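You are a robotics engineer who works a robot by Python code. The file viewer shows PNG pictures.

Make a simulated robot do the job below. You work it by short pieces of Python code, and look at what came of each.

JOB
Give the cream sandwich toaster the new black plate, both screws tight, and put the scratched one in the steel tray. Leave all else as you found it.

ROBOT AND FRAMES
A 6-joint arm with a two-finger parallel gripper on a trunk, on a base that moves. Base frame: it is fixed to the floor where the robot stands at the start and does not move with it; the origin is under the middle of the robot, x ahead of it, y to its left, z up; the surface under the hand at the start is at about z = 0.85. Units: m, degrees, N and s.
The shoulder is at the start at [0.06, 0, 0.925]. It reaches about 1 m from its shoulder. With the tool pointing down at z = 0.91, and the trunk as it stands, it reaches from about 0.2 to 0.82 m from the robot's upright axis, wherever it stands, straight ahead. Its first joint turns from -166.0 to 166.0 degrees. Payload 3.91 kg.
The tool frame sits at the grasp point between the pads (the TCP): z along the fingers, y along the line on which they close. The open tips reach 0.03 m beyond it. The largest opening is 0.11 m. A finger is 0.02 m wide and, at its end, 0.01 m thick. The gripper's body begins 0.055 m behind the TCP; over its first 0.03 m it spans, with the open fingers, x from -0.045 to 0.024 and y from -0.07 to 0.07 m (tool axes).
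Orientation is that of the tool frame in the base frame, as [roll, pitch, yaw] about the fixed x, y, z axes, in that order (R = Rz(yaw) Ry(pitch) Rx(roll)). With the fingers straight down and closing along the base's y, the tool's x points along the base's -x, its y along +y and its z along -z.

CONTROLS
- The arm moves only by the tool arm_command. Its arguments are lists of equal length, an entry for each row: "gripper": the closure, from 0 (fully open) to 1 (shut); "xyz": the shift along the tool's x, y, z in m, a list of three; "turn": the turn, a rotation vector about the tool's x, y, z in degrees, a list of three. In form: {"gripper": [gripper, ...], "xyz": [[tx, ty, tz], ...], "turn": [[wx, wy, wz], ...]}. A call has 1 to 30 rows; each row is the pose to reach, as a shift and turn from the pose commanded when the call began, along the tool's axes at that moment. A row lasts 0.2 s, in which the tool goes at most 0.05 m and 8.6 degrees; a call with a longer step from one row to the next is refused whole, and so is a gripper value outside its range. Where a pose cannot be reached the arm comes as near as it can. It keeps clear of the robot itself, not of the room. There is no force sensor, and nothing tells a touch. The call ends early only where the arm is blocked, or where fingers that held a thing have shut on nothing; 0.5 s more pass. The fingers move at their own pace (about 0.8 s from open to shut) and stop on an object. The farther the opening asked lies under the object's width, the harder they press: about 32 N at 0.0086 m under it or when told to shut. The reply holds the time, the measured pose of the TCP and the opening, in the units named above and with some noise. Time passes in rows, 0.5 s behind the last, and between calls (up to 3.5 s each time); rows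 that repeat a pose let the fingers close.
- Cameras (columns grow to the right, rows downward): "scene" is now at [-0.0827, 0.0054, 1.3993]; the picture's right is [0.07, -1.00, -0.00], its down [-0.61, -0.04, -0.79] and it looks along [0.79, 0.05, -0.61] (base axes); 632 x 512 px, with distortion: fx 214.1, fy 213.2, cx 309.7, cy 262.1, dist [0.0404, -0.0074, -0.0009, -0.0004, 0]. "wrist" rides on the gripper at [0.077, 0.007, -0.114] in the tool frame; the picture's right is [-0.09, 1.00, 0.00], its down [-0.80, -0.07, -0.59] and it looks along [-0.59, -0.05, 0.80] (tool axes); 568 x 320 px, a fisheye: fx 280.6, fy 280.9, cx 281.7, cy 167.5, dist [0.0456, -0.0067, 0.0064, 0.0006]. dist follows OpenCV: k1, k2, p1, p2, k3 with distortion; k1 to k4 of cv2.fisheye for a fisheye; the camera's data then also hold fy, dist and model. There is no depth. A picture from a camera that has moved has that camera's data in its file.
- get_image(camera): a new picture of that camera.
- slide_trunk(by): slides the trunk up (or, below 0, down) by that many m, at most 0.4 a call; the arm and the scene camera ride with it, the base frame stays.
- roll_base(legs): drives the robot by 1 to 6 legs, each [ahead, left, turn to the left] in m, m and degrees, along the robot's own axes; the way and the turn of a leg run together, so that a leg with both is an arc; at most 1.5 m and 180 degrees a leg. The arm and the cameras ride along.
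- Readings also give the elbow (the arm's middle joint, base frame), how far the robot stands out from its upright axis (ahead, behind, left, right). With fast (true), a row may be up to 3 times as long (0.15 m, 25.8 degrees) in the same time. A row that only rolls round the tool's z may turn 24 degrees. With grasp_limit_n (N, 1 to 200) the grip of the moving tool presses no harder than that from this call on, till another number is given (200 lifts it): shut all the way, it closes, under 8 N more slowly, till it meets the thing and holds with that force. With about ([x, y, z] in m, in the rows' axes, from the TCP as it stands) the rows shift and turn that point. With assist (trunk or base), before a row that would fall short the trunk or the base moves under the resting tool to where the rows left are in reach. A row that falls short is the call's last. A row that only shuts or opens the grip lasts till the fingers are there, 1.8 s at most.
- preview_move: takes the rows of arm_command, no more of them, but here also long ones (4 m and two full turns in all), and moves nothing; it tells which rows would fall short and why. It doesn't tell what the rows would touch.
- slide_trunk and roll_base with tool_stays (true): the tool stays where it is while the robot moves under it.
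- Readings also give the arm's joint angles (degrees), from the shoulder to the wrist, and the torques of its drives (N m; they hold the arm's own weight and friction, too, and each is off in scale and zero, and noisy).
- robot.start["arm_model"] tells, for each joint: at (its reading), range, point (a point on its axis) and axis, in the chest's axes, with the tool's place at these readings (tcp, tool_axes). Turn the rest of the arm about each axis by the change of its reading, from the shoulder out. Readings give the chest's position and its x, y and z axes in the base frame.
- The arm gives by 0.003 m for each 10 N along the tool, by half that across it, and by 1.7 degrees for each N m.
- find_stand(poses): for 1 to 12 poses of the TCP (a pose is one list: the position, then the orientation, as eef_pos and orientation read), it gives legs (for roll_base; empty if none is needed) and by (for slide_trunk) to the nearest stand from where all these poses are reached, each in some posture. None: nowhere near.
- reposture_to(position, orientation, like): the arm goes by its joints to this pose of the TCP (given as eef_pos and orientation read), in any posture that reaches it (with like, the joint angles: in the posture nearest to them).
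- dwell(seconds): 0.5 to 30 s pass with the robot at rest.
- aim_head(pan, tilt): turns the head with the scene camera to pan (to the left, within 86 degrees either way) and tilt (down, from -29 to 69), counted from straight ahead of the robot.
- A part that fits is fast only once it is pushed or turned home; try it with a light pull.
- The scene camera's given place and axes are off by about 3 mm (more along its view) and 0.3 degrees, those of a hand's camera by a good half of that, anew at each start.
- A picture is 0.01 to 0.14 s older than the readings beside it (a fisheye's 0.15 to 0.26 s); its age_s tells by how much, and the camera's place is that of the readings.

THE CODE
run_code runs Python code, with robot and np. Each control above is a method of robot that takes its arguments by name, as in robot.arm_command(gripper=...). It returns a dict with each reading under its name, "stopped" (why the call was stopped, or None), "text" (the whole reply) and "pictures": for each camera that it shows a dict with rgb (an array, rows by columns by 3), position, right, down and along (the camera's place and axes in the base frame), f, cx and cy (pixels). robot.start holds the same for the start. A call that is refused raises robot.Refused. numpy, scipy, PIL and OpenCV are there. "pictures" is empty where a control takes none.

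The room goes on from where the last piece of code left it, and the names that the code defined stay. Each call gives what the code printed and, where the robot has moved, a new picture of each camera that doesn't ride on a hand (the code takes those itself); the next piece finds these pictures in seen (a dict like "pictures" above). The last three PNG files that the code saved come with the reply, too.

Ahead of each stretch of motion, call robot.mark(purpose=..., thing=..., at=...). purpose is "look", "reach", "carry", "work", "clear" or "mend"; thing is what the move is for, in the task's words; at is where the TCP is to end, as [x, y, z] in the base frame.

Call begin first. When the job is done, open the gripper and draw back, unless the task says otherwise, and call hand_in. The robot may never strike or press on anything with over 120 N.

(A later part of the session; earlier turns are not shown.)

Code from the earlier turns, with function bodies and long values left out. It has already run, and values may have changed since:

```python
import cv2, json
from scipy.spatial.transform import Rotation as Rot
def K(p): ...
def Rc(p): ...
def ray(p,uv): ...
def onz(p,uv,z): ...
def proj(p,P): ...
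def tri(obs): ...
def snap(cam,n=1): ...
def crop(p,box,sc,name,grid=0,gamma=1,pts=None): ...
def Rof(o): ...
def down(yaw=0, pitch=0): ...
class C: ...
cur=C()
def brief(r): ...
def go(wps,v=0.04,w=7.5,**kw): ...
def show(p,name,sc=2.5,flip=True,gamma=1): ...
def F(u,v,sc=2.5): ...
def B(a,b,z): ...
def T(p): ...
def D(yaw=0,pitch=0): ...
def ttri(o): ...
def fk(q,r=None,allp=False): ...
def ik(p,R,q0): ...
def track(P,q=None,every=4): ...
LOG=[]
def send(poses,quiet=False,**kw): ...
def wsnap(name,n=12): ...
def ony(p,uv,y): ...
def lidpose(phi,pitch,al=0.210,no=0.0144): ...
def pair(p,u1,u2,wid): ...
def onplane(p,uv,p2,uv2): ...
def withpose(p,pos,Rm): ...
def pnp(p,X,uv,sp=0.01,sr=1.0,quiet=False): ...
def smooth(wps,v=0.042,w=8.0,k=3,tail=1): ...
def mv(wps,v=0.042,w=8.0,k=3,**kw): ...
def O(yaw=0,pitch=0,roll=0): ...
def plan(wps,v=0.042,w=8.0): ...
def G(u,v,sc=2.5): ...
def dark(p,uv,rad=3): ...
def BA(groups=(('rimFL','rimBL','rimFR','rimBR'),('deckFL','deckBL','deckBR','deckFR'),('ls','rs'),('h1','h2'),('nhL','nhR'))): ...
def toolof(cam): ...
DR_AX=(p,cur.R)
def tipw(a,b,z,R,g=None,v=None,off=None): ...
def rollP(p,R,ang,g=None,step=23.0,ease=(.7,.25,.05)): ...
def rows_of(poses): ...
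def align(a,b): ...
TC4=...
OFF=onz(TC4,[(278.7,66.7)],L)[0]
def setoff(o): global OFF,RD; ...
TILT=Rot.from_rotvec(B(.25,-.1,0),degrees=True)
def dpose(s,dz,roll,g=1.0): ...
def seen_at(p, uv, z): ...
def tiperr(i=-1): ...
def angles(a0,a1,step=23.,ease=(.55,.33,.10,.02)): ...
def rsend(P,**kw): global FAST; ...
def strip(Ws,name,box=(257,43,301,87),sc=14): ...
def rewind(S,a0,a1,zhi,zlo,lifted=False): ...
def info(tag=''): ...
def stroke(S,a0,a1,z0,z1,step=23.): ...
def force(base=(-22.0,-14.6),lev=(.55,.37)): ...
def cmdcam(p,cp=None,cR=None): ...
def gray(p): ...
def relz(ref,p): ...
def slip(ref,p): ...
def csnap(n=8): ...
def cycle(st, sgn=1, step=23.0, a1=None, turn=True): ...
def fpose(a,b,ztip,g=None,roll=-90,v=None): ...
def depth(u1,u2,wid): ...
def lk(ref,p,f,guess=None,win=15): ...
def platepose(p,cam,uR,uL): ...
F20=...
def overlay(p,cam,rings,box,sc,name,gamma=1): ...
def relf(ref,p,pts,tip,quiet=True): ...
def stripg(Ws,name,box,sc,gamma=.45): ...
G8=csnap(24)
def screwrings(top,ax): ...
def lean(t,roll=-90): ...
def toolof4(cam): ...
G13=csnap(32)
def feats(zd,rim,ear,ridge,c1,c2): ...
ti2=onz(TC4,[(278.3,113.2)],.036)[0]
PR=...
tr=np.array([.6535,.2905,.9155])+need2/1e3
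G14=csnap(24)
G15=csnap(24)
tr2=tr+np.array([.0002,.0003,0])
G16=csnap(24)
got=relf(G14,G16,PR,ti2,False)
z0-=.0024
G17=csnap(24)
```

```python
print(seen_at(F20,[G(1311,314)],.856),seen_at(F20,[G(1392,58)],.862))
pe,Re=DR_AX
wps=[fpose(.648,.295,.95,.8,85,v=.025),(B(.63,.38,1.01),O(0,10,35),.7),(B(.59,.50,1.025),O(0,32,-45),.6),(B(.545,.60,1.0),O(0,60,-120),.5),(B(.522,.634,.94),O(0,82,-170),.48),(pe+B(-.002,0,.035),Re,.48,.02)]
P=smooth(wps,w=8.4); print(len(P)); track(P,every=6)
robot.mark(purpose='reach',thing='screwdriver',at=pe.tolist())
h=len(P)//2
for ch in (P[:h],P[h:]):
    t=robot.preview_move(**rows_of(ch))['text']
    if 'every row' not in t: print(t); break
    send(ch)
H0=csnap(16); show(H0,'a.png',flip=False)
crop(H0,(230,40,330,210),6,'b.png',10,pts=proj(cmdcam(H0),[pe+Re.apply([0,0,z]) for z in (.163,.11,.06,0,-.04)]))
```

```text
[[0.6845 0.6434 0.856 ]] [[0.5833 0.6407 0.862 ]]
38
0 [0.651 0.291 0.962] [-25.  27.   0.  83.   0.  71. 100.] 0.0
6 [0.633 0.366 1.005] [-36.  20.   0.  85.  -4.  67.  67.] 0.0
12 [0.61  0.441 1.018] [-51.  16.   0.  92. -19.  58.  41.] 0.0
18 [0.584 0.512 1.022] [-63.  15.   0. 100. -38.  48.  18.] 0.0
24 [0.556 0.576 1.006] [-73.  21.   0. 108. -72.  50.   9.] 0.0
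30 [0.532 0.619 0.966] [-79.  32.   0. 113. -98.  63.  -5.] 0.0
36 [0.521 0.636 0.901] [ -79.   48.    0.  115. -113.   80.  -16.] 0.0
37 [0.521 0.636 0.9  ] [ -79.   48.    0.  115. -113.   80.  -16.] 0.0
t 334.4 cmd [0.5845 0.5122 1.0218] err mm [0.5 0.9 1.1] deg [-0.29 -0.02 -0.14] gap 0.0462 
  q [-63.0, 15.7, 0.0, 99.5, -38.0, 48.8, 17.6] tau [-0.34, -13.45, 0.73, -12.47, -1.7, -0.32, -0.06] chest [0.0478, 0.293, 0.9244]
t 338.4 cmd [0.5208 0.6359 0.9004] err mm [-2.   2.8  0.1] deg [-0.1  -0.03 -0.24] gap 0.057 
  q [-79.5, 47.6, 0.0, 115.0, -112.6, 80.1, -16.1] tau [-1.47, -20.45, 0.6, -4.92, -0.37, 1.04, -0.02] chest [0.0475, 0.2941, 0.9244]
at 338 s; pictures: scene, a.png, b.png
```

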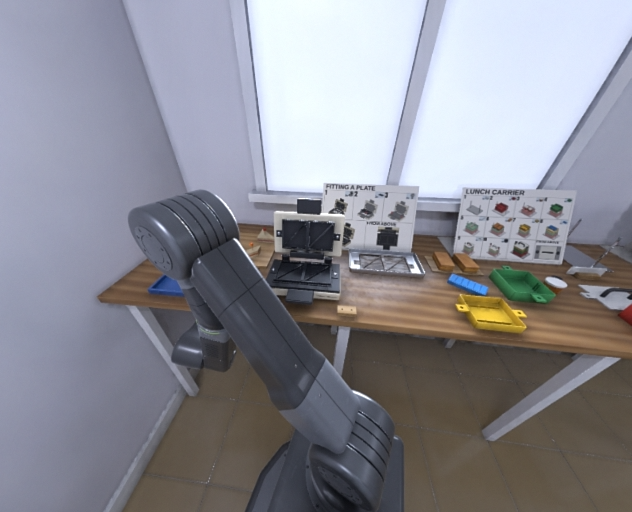

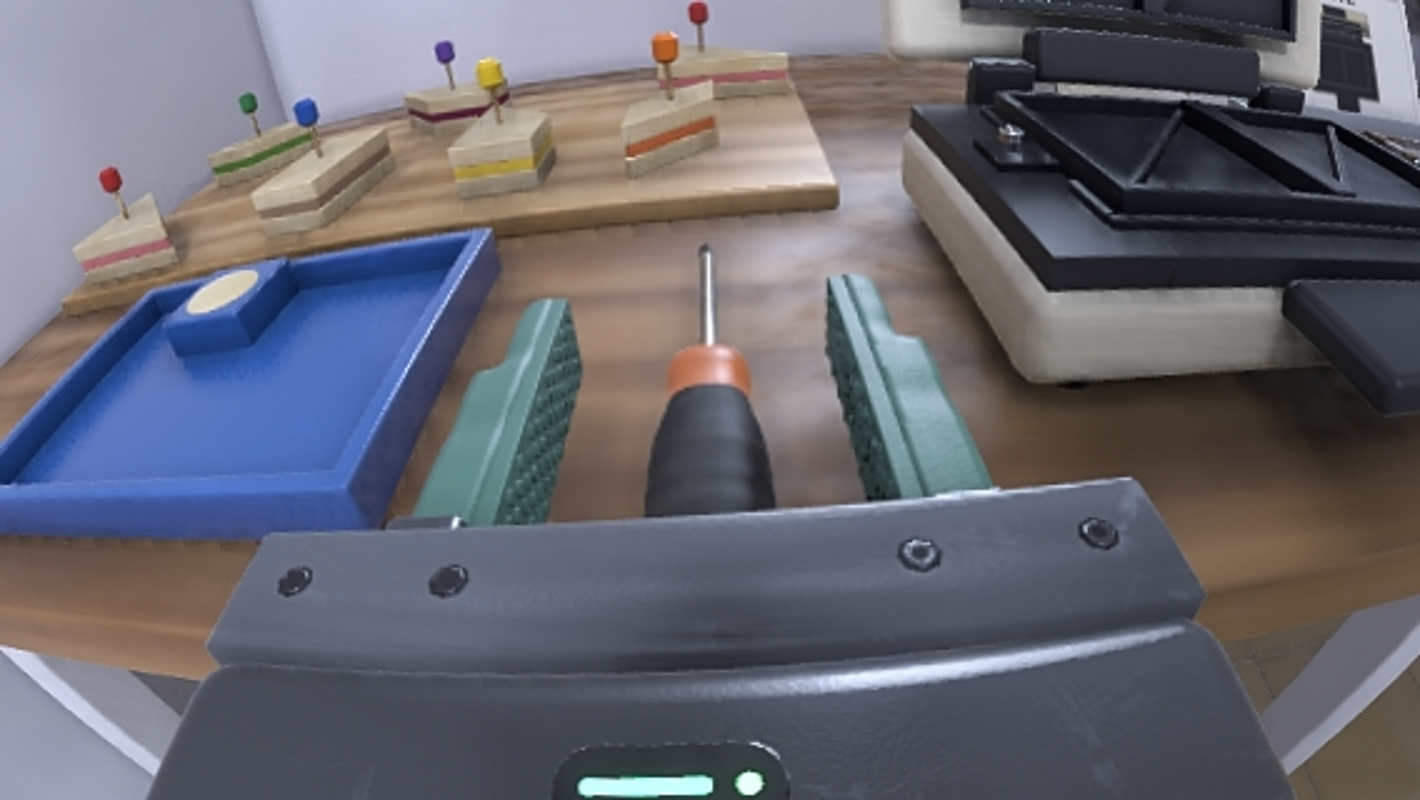

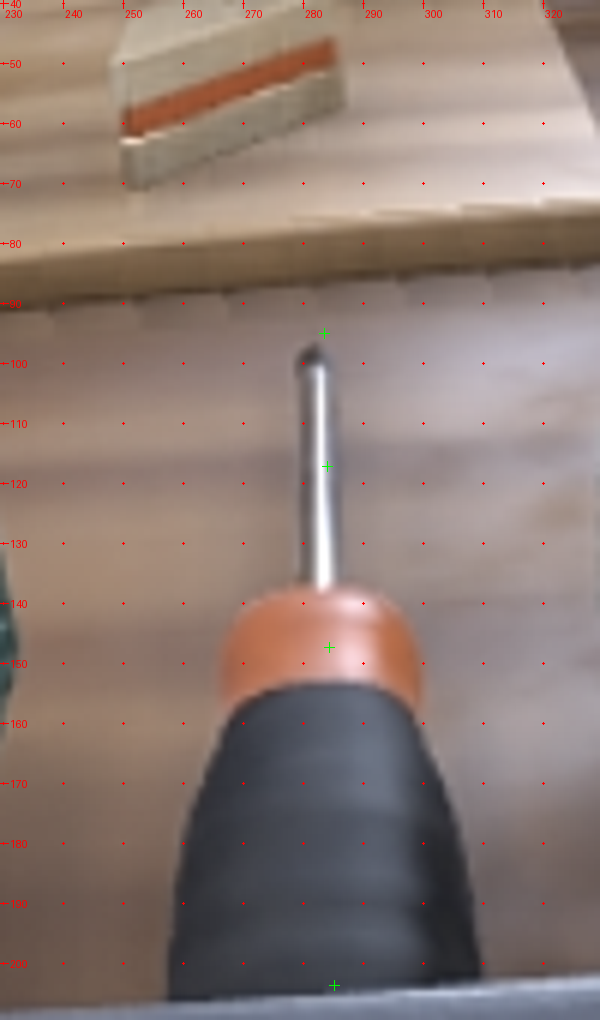

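```python
Re2=Rot.from_rotvec(B(0,.5,.3),degrees=True)*Re; pe2=pe+B(0,.0012,-.0002)
mv([(pe2,Re2,.58)],v=.014)
H1=csnap(16)
crop(H1,(230,50,330,210),6,'b.png',10,pts=proj(TC4,[[0,0,.163],[0,0,.07],[0,0,.11],[0,0,-.04]]))
crop(H1,(265,55,295,100),20,'a.png',5,pts=proj(TC4,[[0,0,.163],[0,0,.11]]))
```

```text
t 339.9 cmd [0.5228 0.6371 0.8652] err mm [-0.6  2.  -1.3] deg [-0.32 -0.05 -0.03] gap 0.0472 
  q [-79.0, 52.6, 0.0, 114.3, -114.0, 81.1, -12.3] tau [-1.07, -22.08, 0.56, -3.29, -0.49, 1.24, -0.01] chest [0.0475, 0.2942, 0.9244]
at 340 s; pictures: scene, b.png, a.png
```

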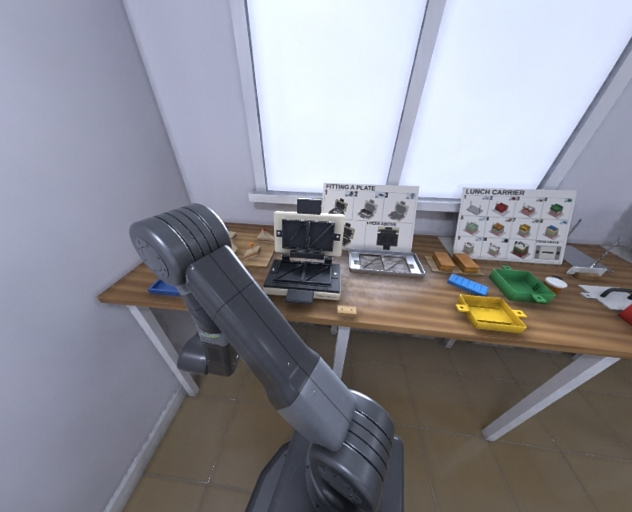

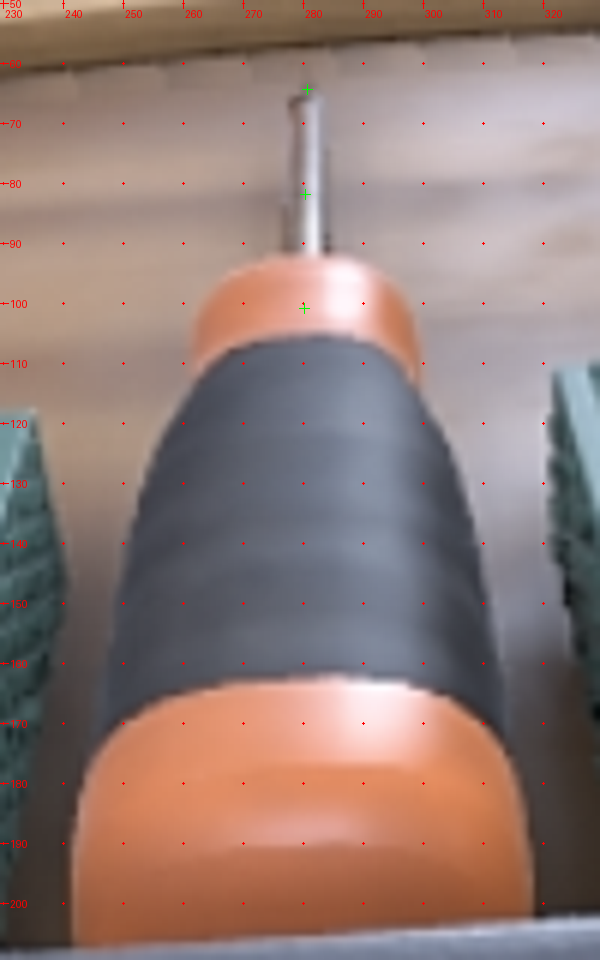

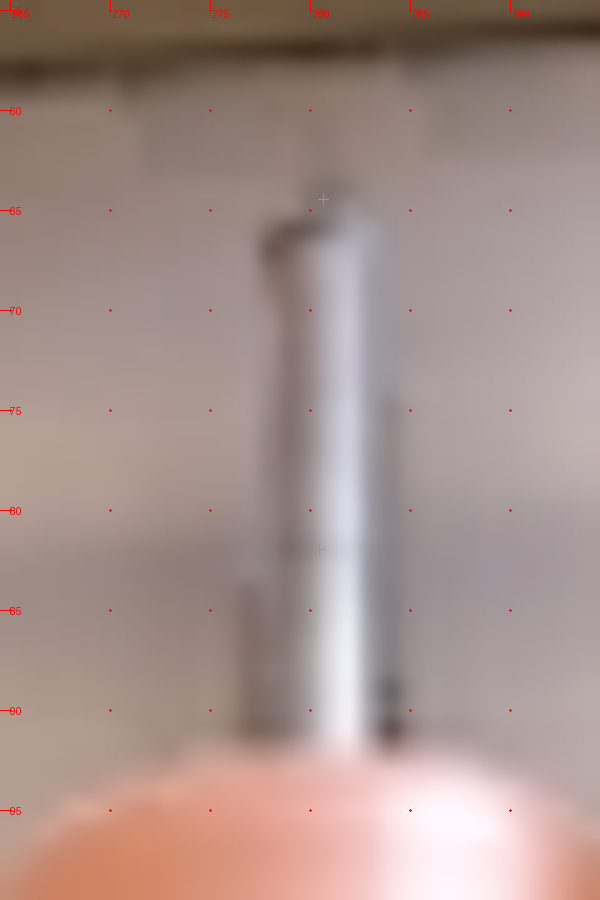

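```python
Re3=Rot.from_rotvec(B(0,.4,0),degrees=True)*Re2
DR_AX2=(pe2,Re3)
send([(pe2,Re3,.62),(pe2,Re3,.64),(pe2,Re3,1.0)],grasp_limit_n=200)
H2=csnap(16); L=.163
wps=[(cur.p+B(-.003,0,.035),None,None,.02),tipw(.675,.63,.925,O(0,79,-181)),tipw(.668,.605,.95,O(0,58,-185)),tipw(.658,.565,.955,O(0,30,-190)),tipw(.6525,.527,.94,O(0,4,-194)),tipw(.652,.5235,.9175,TILT*O(0,0,-195),None,.008)]
P=smooth(wps,w=8.3); track(P,every=6); t=robot.preview_move(**rows_of(P))['text']; print(t)
if 'every row' in t:
    robot.mark(purpose='carry',thing='screwdriver to the left screw',at=P[-1][0].tolist())
    send(P+[P[-1]])
    H3=csnap(24); show(H3,'c.png',flip=False,gamma=.6)
    crop(H3,(255,40,305,95),17,'b.png',5,pts=proj(TC4,[[0,0,L]]),gamma=.6)
crop(H2,(265,55,295,100),20,'a.png',5,pts=proj(TC4,[[0,0,.163],[0,0,.11]]))
```

```text
t 341.0 cmd [0.5228 0.6371 0.8652] err mm [-0.2  1.5 -1. ] deg [-0.01  0.18 -0.04] gap 0.0293 
  q [-78.9, 52.3, 0.0, 114.3, -113.9, 80.5, -12.2] tau [-1.19, -20.66, 0.9, -3.9, -0.43, 1.02, -0.09] chest [0.0475, 0.294, 0.9244]
0 [0.522 0.637 0.874] [ -79.   51.    0.  115. -114.   80.  -13.] 0.0
6 [0.536 0.601 1.04 ] [-77.  18.   0. 106. -70.  51. -77.] 0.0
12 [0.629 0.534 1.101] [ -54.   25.    0.   63.   -5.   85. -153.] 0.0
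18 [0.652 0.523 1.08 ] [ -49.   31.    0.   56.    0.   92. -159.] 0.0
every row is in reach
t 345.5 cmd [0.6517 0.5228 1.0805] err mm [ 1.2  1.3 -0.4] deg [-0.2  -0.09  0.1 ] gap 0.0292 
  q [-49.4, 31.0, 0.0, 56.1, 0.0, 92.5, -159.2] tau [-1.02, -21.82, 0.86, -15.19, -1.65, -0.08, -0.01] chest [0.0478, 0.2934, 0.9244]
at 346 s; pictures: scene, c.png, b.png, a.png
```

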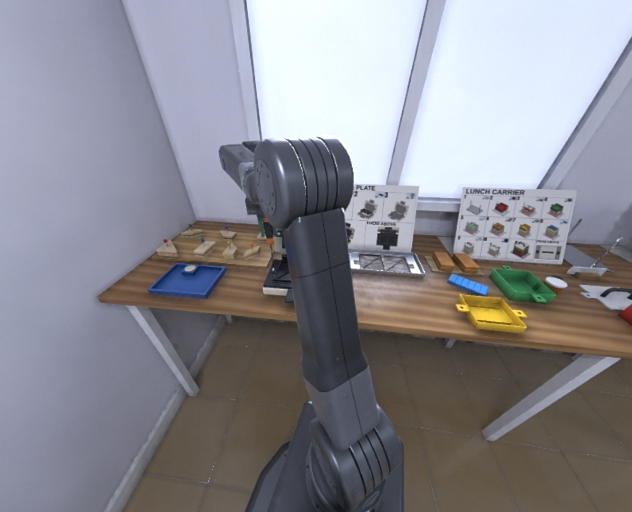

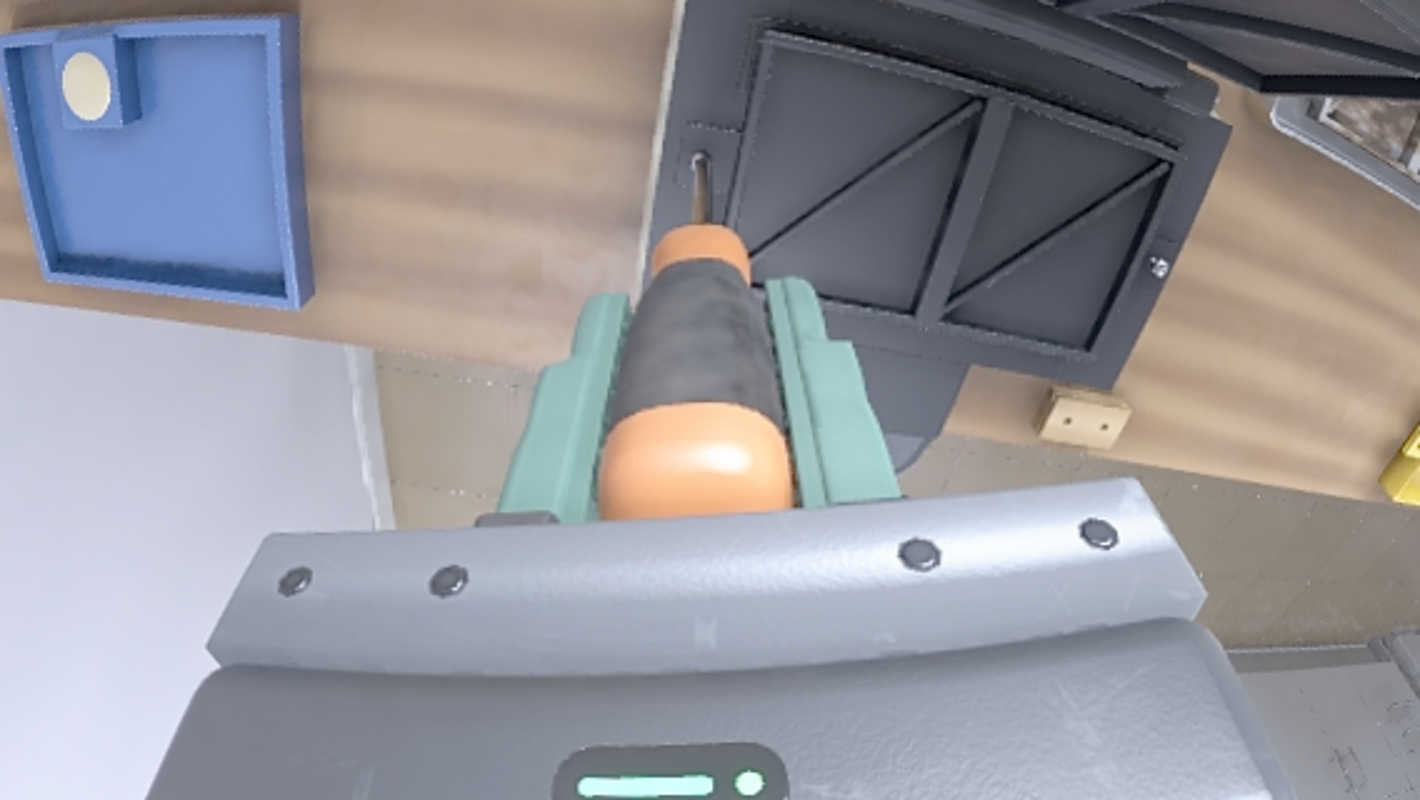

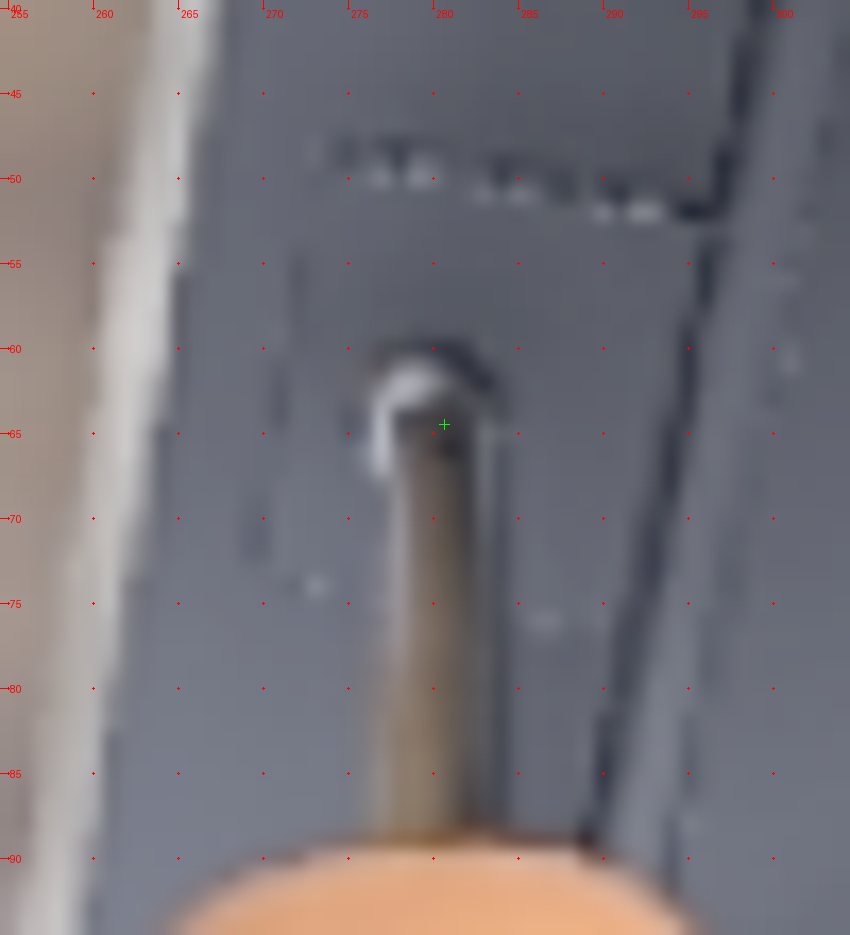

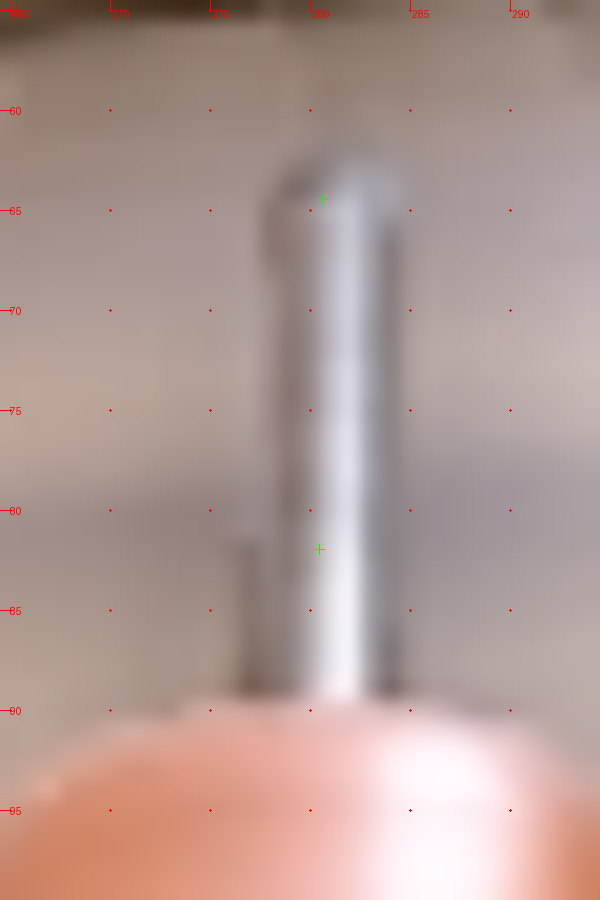

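```python
setoff([0.0001,-0.0001,.163])
GM=np.full((320,568),255,np.uint8); cv2.fillPoly(GM,[np.array([(0,320),(70,250),(100,205),(182,200),(220,105),(248,80),(265,52),(295,52),(312,80),(338,100),(375,188),(460,182),(530,320)])],0)
GM[:8]=0; GM[:,:8]=0; GM[:,-8:]=0
def relz(ref,p,dbg=False):
    cam=cmdcam(ref); g0,g1=[cv2.GaussianBlur(gray(x),(0,0),1.0) for x in (ref,p)]
    f=cv2.goodFeaturesToTrack(g0,300,.01,6,mask=GM,blockSize=5).reshape(-1,2)
    X=onz(cam,f,.907); Xt=T(X); ok=(abs(Xt[:,0]-.651)<.083)&(abs(Xt[:,1]-.41)<.137)
    X2=onz(cam,f,.864); X2t=T(X2)
    ok2=~ok&(((abs(X2t[:,0]-.61)<.085)&(abs(X2t[:,1]-.845)<.12))|((abs(X2t[:,0]-.529)<.02)&(abs(X2t[:,1]-.252)<.033))|((abs(X2t[:,0]-.815)<.08)&(abs(X2t[:,1]-.07)<.13)&(ref['cp']@B(0,1,0)<.4)))
    X[ok2]=X2[ok2]; ok|=ok2; f=f[ok].astype(np.float32); X=X[ok]
    f1,st,_=cv2.calcOpticalFlowPyrLK(g0,g1,f,proj(cmdcam(p),X).astype(np.float32),winSize=(15,15),maxLevel=1,flags=cv2.OPTFLOW_USE_INITIAL_FLOW); st=st.ravel()>0
    c=pnp(cmdcam(p),X[st],f1[st],sp=.01,sr=.25,quiet=True); Rt=Rc(c)@Rc(TC4).T
    if dbg: print(st.sum(),np.median(np.linalg.norm(proj(c,X[st])-f1[st],axis=1)))
    return T(c['position']+Rt@(OFF-TC4['position'])-ref['cp']-ref['cR'].apply(OFF))*1e3
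def slip(ref,p):
    f=np.array([[279,161],[279,104]],np.float32)
    f1,st,_=cv2.calcOpticalFlowPyrLK(gray(ref),gray(p),f,None,winSize=(55,15),maxLevel=1); return (f1-f).round(2).ravel()
Se=np.array([.652-.0008,.5235+.0002,.9085]); Sc=Se.copy(); zc=-.0003
robot.mark(purpose='work',thing='left screw (screw in)',at=dpose(Se,zc,0)[0].tolist())
send([dpose(Se,z,-195) for z in (.0075,.0055,.003,.001,zc,zc)],quiet=True); info('seat')
LS0=csnap(12); z=relz(H3,LS0,True); print(z,force()); stripg([H3,LS0],'a.png',(260,45,300,90),15,.6)
```

```text
seat t 346.9 tip z 0.9092 err [-2.7  1.5  1. ] [-1.5  1.4  1.1] tau [-0.74, -19.87, 0.71, -14.26, -1.6, -0.29, -0.02] q6 -159.2 gap 0.0292
113 0.606379954860744
[-3.8584 -0.0487 -8.0406] 2.9524351388256695
at 347 s; pictures: scene, a.png
```

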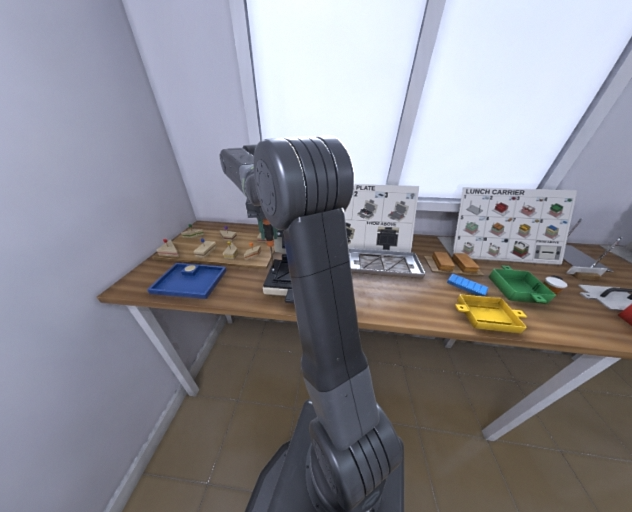

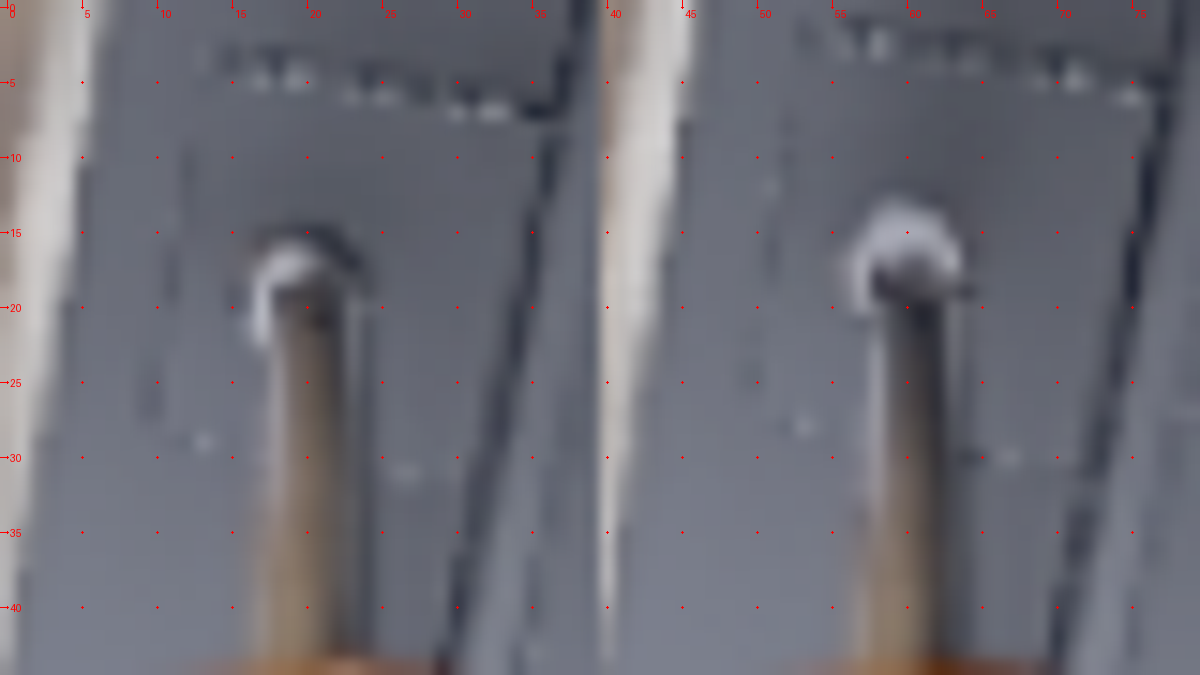

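```python
import inspect
p=csnap(12); info('now'); print(force())
stripg([H3,LS0,p],'s.png',(258,40,304,88),10,.6)
show(p,'w.png') if False else None
from PIL import Image
Image.fromarray(p['rgb']).resize((1136,640),Image.LANCZOS).save('w.png')
print(Se,Sc,zc,OFF, T(H3['cp']+H3['cR'].apply(OFF)), T(LS0['cp']+LS0['cR'].apply(OFF)))
for l in LOG[-8:]:
    print(T(l[0]+l[1].apply(OFF)).round(4), l[2]['time_s'], l[2]['joint angles'], l[2]['joint torques'])
```

```text
now t 346.9 tip z 0.9092 err [-2.7  1.5  1. ] [-1.5  1.4  1.1] tau [-0.74, -19.87, 0.71, -14.26, -1.6, -0.29, -0.02] q6 -159.2 gap 0.0292
2.9524351388256695
[0.6512 0.5237 0.9085] [0.6512 0.5237 0.9085] -0.0003 [ 0.0001 -0.0001  0.163 ] [0.6521 0.5236 0.9175] [0.6512 0.5237 0.9082]
[0.6525 0.2887 0.7731] 327.6 [-25.0, 28.4, 0.0, 84.2, 0.3, 67.3, 101.2] [0.06, -17.24, 0.79, -10.68, -1.68, -0.09, -0.16]
[0.6525 0.2887 0.788 ] 329.4 [-25.1, 27.4, 0.0, 82.8, 0.3, 69.6, 101.7] [-1.44, -18.03, 0.84, -12.7, -1.39, -0.09, 0.01]
[0.6782 0.5059 0.8885] 334.4 [-63.0, 15.7, 0.0, 99.5, -38.0, 48.8, 17.6] [-0.34, -13.45, 0.73, -12.47, -1.7, -0.32, -0.06]
[0.6836 0.6372 0.8924] 338.4 [-79.5, 47.6, 0.0, 115.0, -112.6, 80.1, -16.1] [-1.47, -20.45, 0.6, -4.92, -0.37, 1.04, -0.02]
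[0.6855 0.6393 0.8558] 339.9 [-79.0, 52.6, 0.0, 114.3, -114.0, 81.1, -12.3] [-1.07, -22.08, 0.56, -3.29, -0.49, 1.24, -0.01]
[0.6854 0.6393 0.8547] 341.0 [-78.9, 52.3, 0.0, 114.3, -113.9, 80.5, -12.2] [-1.19, -20.66, 0.9, -3.9, -0.43, 1.02, -0.09]
[0.6521 0.5236 0.9175] 345.5 [-49.4, 31.0, 0.0, 56.1, 0.0, 92.5, -159.2] [-1.02, -21.82, 0.86, -15.19, -1.65, -0.08, -0.01]
[0.6512 0.5237 0.9082] 346.9 [-49.4, 31.1, 0.0, 57.4, 0.3, 91.6, -159.2] [-0.74, -19.87, 0.71, -14.26, -1.6, -0.29, -0.02]
at 347 s; pictures: s.png, w.png
```

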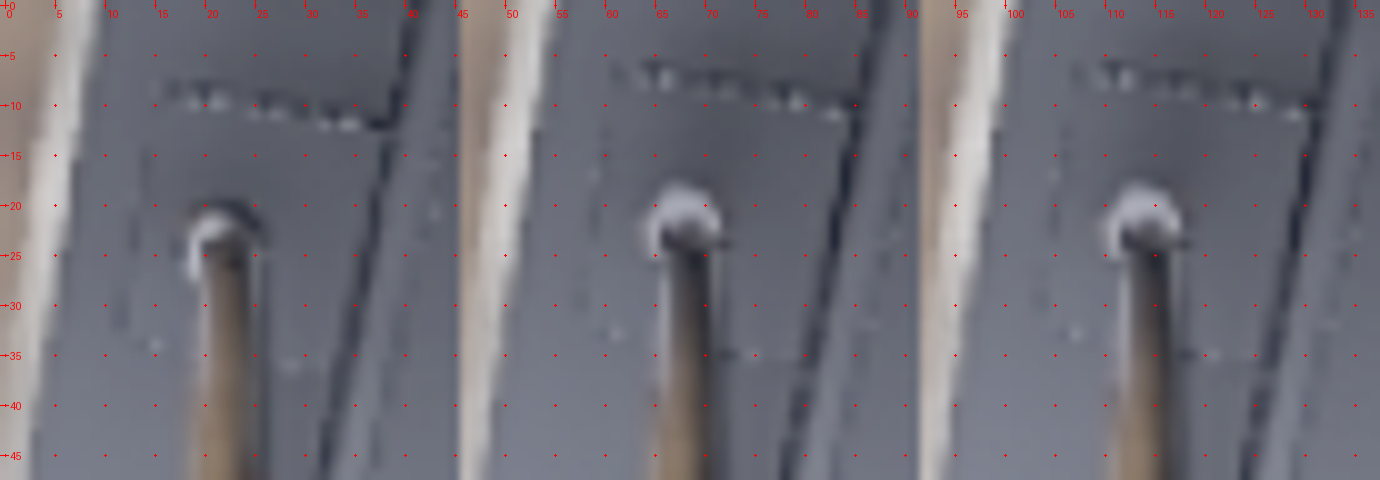

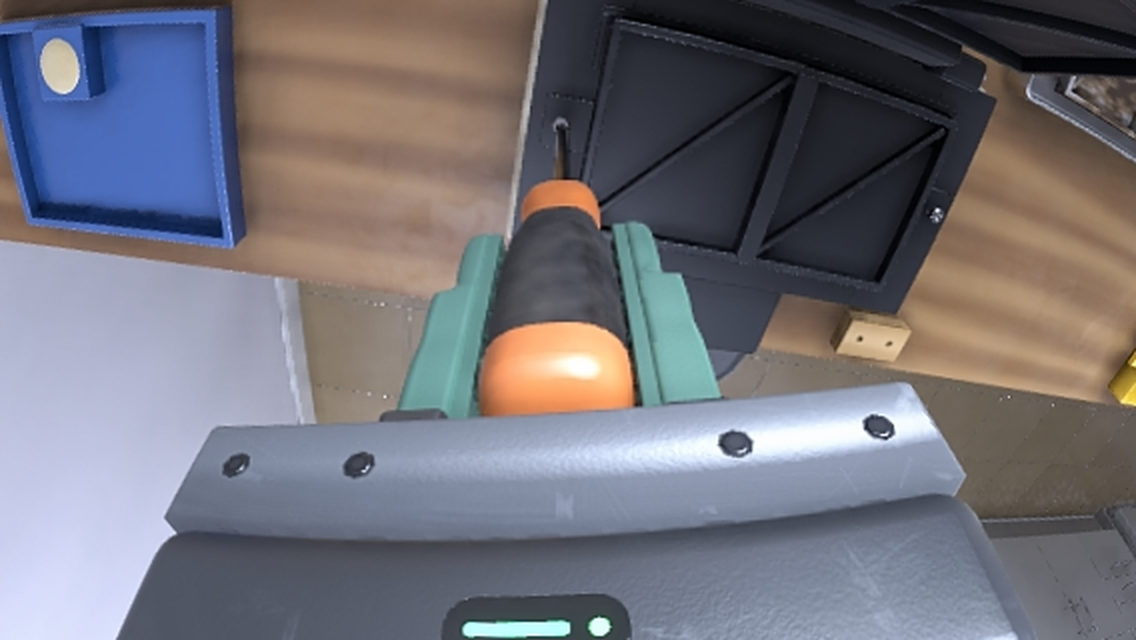

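```python
Se=np.array([.6535,.5241,.9085]); Sc=Se.copy(); zc=-.0003
robot.mark(purpose='reach',thing='left screw',at=dpose(Se,zc,-195)[0].tolist())
S_old=np.array([.6512,.5237,.9085])
r=send([dpose(S_old,.005,-195),dpose((S_old+Se)/2,.009,-195),dpose(Se,.009,-195),dpose(Se,.008,-195),dpose(Se,zc+.0066,-195),dpose(Se,zc+.0063,-195)],quiet=True)
H4=csnap(12); info('hover')
def axpix(d): 
    c=cmdcam(H4); return proj(c,(H4['cp']+H4['cR'].apply(OFF+np.array([0,0,d])))[None])[0]
print([axpix(d).round(2) for d in (-.0033,0,.003,.006)])
print(relz(H3,H4),relz(LS0,H4))
def marks(Ws,pts,name,box=(266,50,296,80),sc=15,gamma=.6,rad=4.3):
    import cv2
    ims=[]
    for W,pt in zip(Ws,pts):
        im=W['rgb'][box[1]:box[3],box[0]:box[2]].astype(np.float32)/255
        im=cv2.resize(im,None,fx=sc,fy=sc,interpolation=cv2.INTER_CUBIC).clip(0,1)**gamma
        im=(im*255).astype(np.uint8).copy()
        if pt is not None:
            c=((pt[0]-box[0]+.5)*sc,(pt[1]-box[1]+.5)*sc)
            cv2.circle(im,(int(c[0]),int(c[1])),int(rad*sc),(255,0,0),1); cv2.circle(im,(int(c[0]),int(c[1])),2,(255,0,0),-1)
        ims.append(im)
    Image.fromarray(np.hstack(ims)).save(name)
marks([H3,LS0,H4],[axpix(.006),axpix(-.0033),axpix(.003)],'s.png')
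```

```text
hover t 348.3 tip z 0.914 err [-1.4  2.  -0.1] [ 0.1  2.4 -0.9] tau [-0.87, -22.65, 0.97, -14.36, -1.73, -0.11, 0.02] q6 -159.2 gap 0.0292
[array([280.55,  65.29]), array([280.56,  64.38]), array([280.57,  63.57]), array([280.58,  62.78])]
[ 0.2737 -0.3098 -2.9425] [4.0564 0.165  5.2932]
at 348 s; pictures: scene, s.png
```

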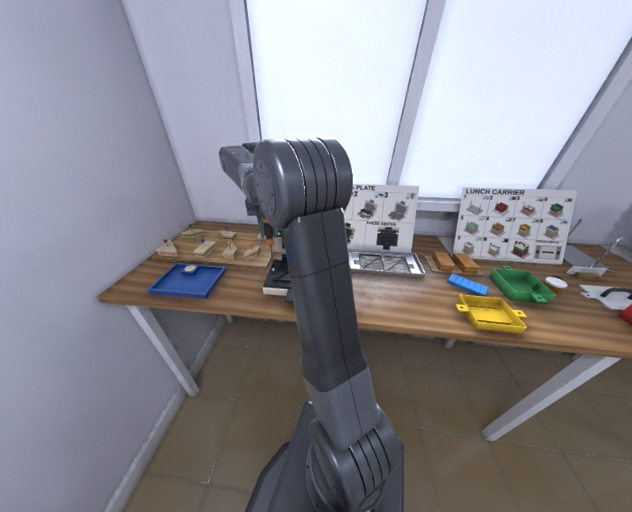

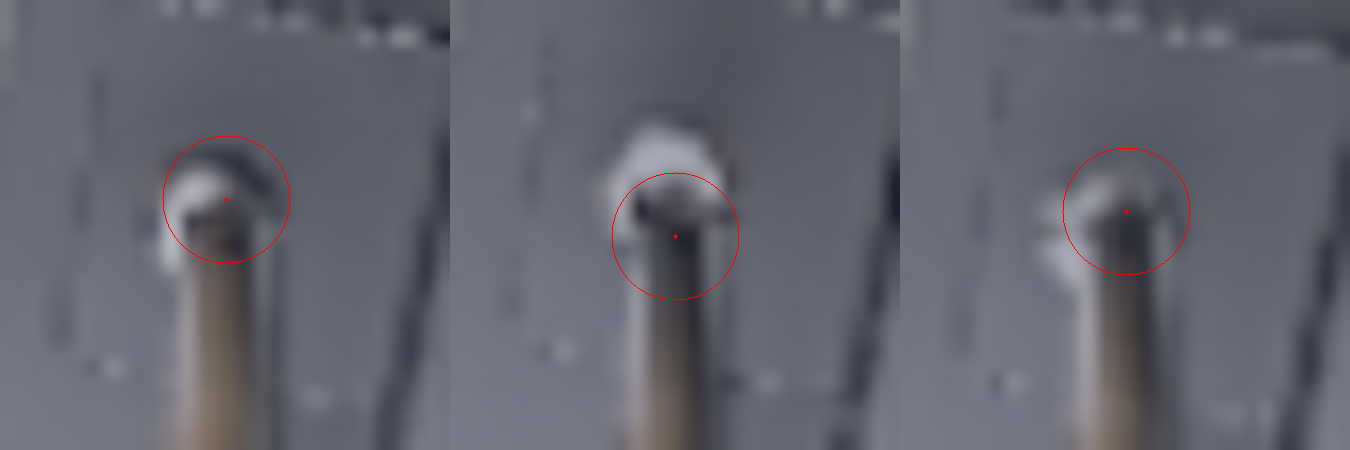

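```python
def relcam(ref,p):
    cam=cmdcam(ref); g0,g1=[cv2.GaussianBlur(gray(x),(0,0),1.0) for x in (ref,p)]
    f=cv2.goodFeaturesToTrack(g0,300,.01,6,mask=GM,blockSize=5).reshape(-1,2)
    X=onz(cam,f,.907); Xt=T(X); ok=(abs(Xt[:,0]-.651)<.083)&(abs(Xt[:,1]-.41)<.137)
    X2=onz(cam,f,.864); X2t=T(X2)
    ok2=~ok&(((abs(X2t[:,0]-.61)<.085)&(abs(X2t[:,1]-.845)<.12))|((abs(X2t[:,0]-.529)<.02)&(abs(X2t[:,1]-.252)<.033))|((abs(X2t[:,0]-.815)<.08)&(abs(X2t[:,1]-.07)<.13)&(ref['cp']@B(0,1,0)<.4)))
    X[ok2]=X2[ok2]; ok|=ok2; f=f[ok].astype(np.float32); X=X[ok]
    f1,st,_=cv2.calcOpticalFlowPyrLK(g0,g1,f,proj(cmdcam(p),X).astype(np.float32),winSize=(15,15),maxLevel=1,flags=cv2.OPTFLOW_USE_INITIAL_FLOW); st=st.ravel()>0
    return pnp(cmdcam(p),X[st],f1[st],sp=.01,sr=.25,quiet=True)
def ortho(p,cam,a0,b0,z,h=.016,n=448,gamma=.6):
    aa=np.linspace(a0+h,a0-h,n); bb=np.linspace(b0+h,b0-h,n); A,Bb=np.meshgrid(aa,bb,indexing='ij')
    X=A[...,None]*B(1,0,0)+Bb[...,None]*B(0,1,0)+np.array([0,0,z]); uv=proj(cam,X.reshape(-1,3)).reshape(n,n,2).astype(np.float32)
    im=cv2.remap(p['rgb'].astype(np.float32)/255,uv[...,0],uv[...,1],cv2.INTER_CUBIC).clip(0,1)**gamma
    im=(im*255).astype(np.uint8).copy()
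    for k in range(-int(h*1e3)//2*2,int(h*1e3)+1,2):
        for j in range(-int(h*1e3)//2*2,int(h*1e3)+1,2):
            x=int(round((h-j/1e3)/(2*h)*(n-1))); y=int(round((h-k/1e3)/(2*h)*(n-1)))
            if 0<=x<n and 0<=y<n: cv2.circle(im,(x,y),2 if k==j==0 else 0,(255,0,0),-1)
    return im
ims=[]
for p in (H3,LS0,H4):
    c=relcam(H4,p); Rt=Rc(c)@Rc(TC4).T; print(T(c['position']+Rt@(OFF-TC4['position'])).round(4))
    ims.append(ortho(p,c,.6535,.5241,.911,h=.02))
Image.fromarray(np.hstack(ims)).save('s.png')
stripg([H3,LS0,H4],'w.png',(250,35,310,95),7,.8)
```

```text
[0.6531 0.5242 0.9173]
[0.6493 0.524  0.9093]
[0.6535 0.5241 0.9145]
at 348 s; pictures: s.png, w.png
```

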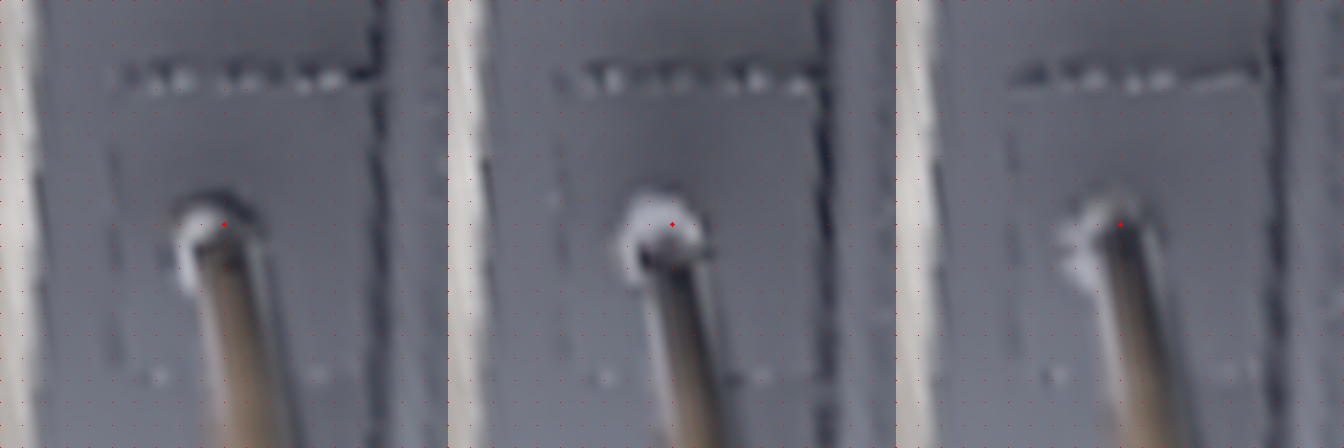

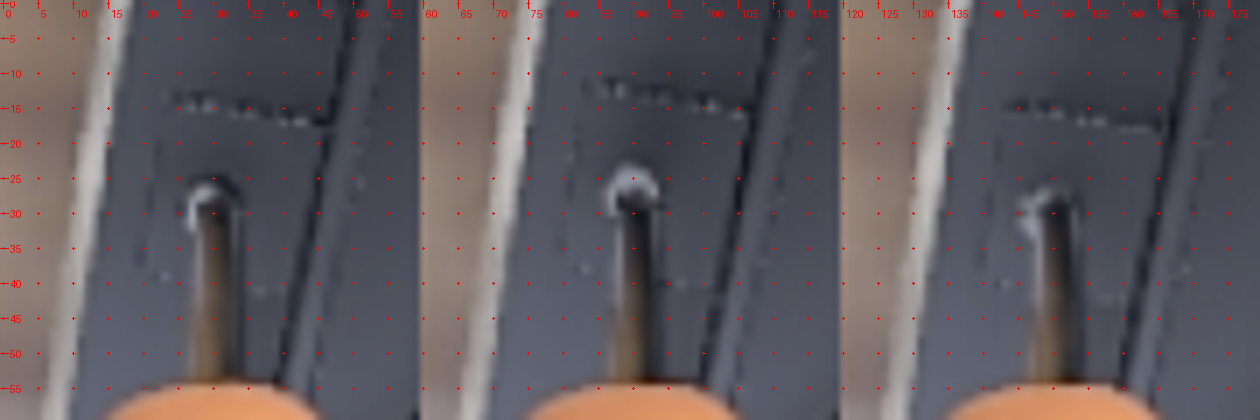

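```python
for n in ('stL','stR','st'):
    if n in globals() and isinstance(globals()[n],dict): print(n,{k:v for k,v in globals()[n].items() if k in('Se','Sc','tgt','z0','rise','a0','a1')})
Se=np.array([.6532,.5247,.9085]); Sc=Se.copy()
robot.mark(purpose='reach',thing='left screw',at=dpose(Se,zc,-195)[0].tolist())
r=send([dpose(Se,z,-195) for z in (zc+.0052,zc+.0035,zc+.0016,zc+.0003,zc)],quiet=True)
LS1=csnap(12); info('seat'); print(force())
ims=[]
for p in (LS0,H4,LS1):
    c=relcam(H4,p); Rt=Rc(c)@Rc(TC4).T; print(T(c['position']+Rt@(OFF-TC4['position'])).round(4))
    ims.append(ortho(p,c,.6535,.5241,.911,h=.02))
Image.fromarray(np.hstack(ims)).save('s.png')
marks([LS0,H4,LS1],[axpix(-.0033),axpix(.003),axpix(-.0033)],'w.png')
```

```text
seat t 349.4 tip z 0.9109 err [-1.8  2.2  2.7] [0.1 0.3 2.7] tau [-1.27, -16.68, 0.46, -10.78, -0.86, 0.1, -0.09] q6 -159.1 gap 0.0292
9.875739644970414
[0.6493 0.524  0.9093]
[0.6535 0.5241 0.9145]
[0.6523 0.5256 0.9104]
at 349 s; pictures: scene, s.png, w.png
```

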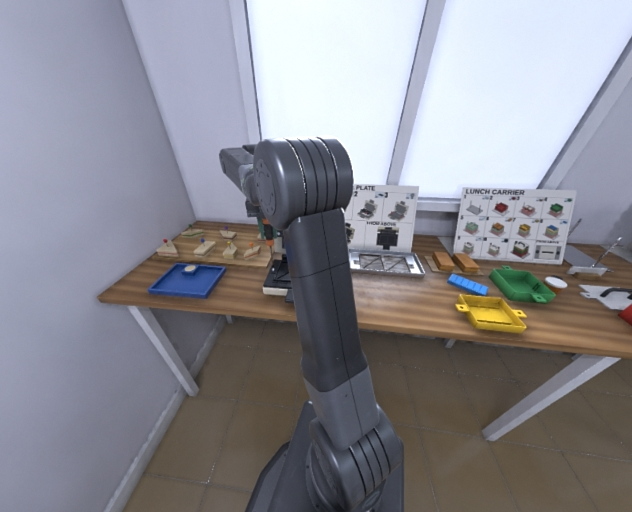

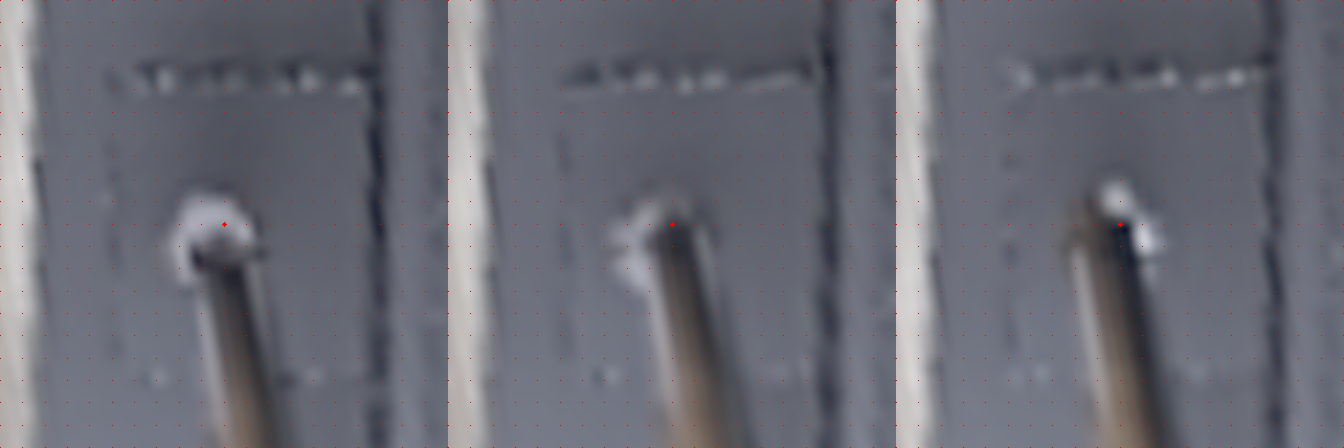

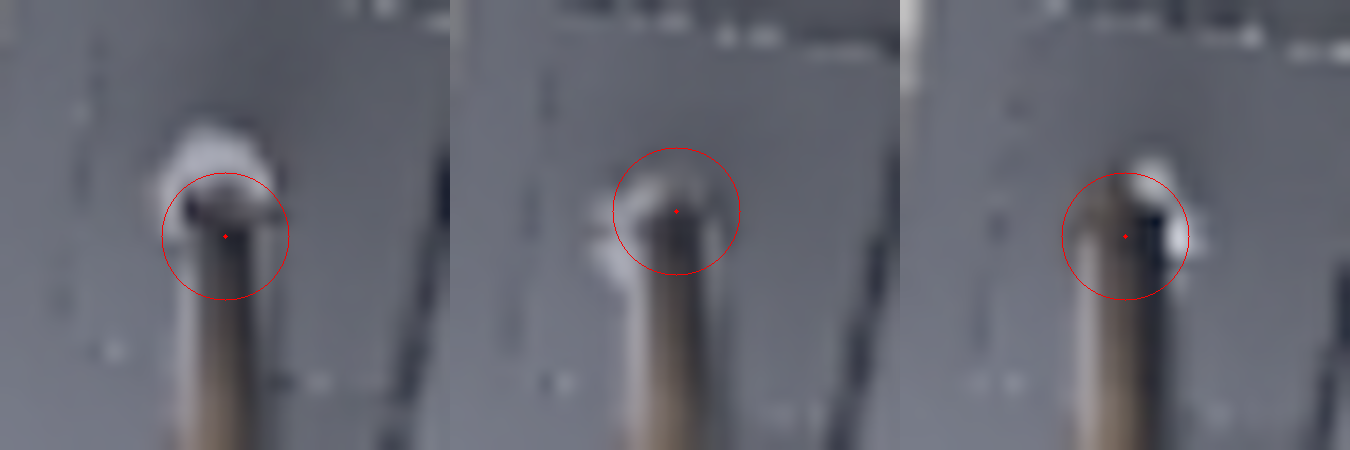

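```python
def Jtip(r):
    q=np.array(r['joint angles'],float); P,R=fk(q,r); t=P+R.apply(OFF); J=[];W=[]
    for i in range(7):
        d=q.copy(); d[i]+=.01; P2,R2=fk(d,r); J.append(T(P2+R2.apply(OFF)-t)/np.radians(.01)); W.append(T((R2*R.inv()).as_rotvec())/np.radians(.01))
    return np.array(J),np.array(W)
J,W=Jtip(cur.r); print(J.round(3)); print(W.round(2))
for p in (H3,LS0,H4,LS1):
    d=np.array(p['r']['joint torques'])-np.array(H4['r']['joint torques']); w=np.array([1/.6,1/.8,1/.3,1/.6,1/.1,1/.1,1/.07])
    F=np.linalg.lstsq(-J*w[:,None],d*w,rcond=None)[0]; print(d.round(2),F.round(2),p['r']['joint angles'])
print(slip(H4,LS1),slip(H4,LS0))
stripg([LS0,H4,LS1],'w.png',(250,35,310,95),7,.8)
```

```text
[[ 0.267 -0.478  0.001]
 [-0.011 -0.009 -0.543]
 [ 0.     0.     0.   ]
 [-0.33  -0.24  -0.364]
 [-0.215  0.299 -0.065]
 [-0.298 -0.216 -0.002]
 [ 0.    -0.     0.   ]]
[[-0.   -0.   -1.  ]
 [-0.59  0.81 -0.  ]
 [ 0.    0.    0.  ]
 [-0.59  0.81 -0.  ]
 [ 0.81  0.59  0.03]
 [-0.59  0.81  0.  ]
 [ 0.    0.   -1.  ]]
[-0.15  0.83 -0.11 -0.83  0.08  0.03 -0.03] [ 0.16 -0.19 -0.17] [-49.4, 31.0, 0.0, 56.1, 0.0, 92.5, -159.2]
[ 0.13  2.78 -0.26  0.1   0.13 -0.18 -0.04] [-0.61 -0.15  3.29] [-49.4, 31.1, 0.0, 57.4, 0.3, 91.6, -159.2]
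[0. 0. 0. 0. 0. 0. 0.] [0. 0. 0.] [-49.4, 31.3, 0.0, 56.3, 0.1, 92.3, -159.2]
[-0.4   5.97 -0.51  3.58  0.87  0.21 -0.11] [ 0.73 -0.19 10.21] [-49.5, 31.1, 0.0, 57.2, 0.1, 91.3, -159.1]
[ 0.03 -0.01  0.56  0.73] [-0.01  0.01 -0.37 -0.43]
at 349 s; pictures: w.png
```

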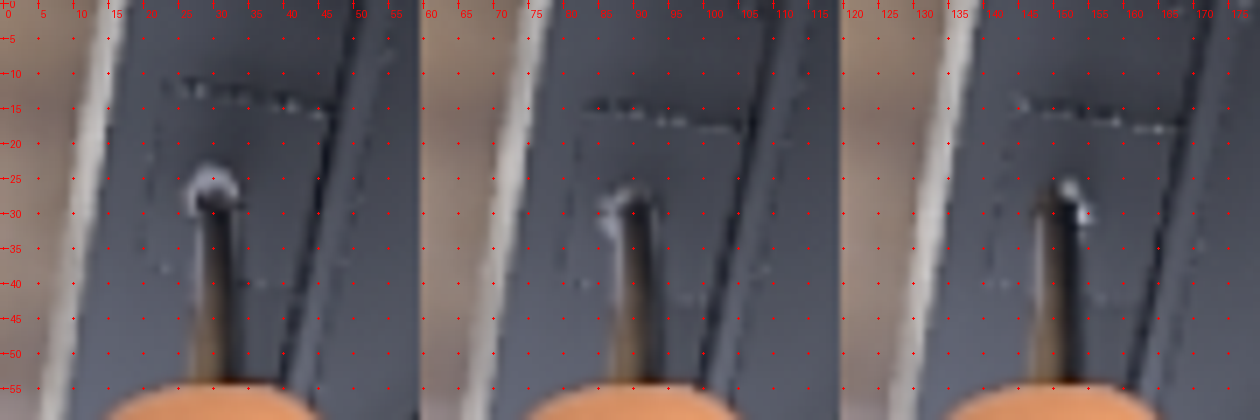

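```python
Sc=np.array([.6525,.5238,.9085])
robot.mark(purpose='work',thing='left screw',at=dpose(Sc,0,125)[0].tolist())
FAST={}
P=[dpose((Se+Sc)/2,0,-190),dpose(Sc,0,-183)]+stroke(Sc,-183,-90,0,0)
r=rsend(P,quiet=True); FAST={}
LA=csnap(12); info('90'); print(force())
ims=[ortho(LS1,cmdcam(LS1),.6525,.5238,.911,h=.02),ortho(LA,cmdcam(LA),.6525,.5238,.911,h=.02)]
Image.fromarray(np.hstack(ims)).save('s.png')
marks([LS1,LA],[axpix(-.0033),axpix(-.0033)],'w.png')
```

```text
90 t 351.6 tip z 0.9108 err [-0.5  1.1  2.4] [ 1.2 -0.7  2.2] tau [-1.41, -19.42, 0.68, -11.73, -0.55, -0.49, -0.03] q6 -54.2 gap 0.0292
5.6461083295402785
at 352 s; pictures: scene, s.png, w.png
```

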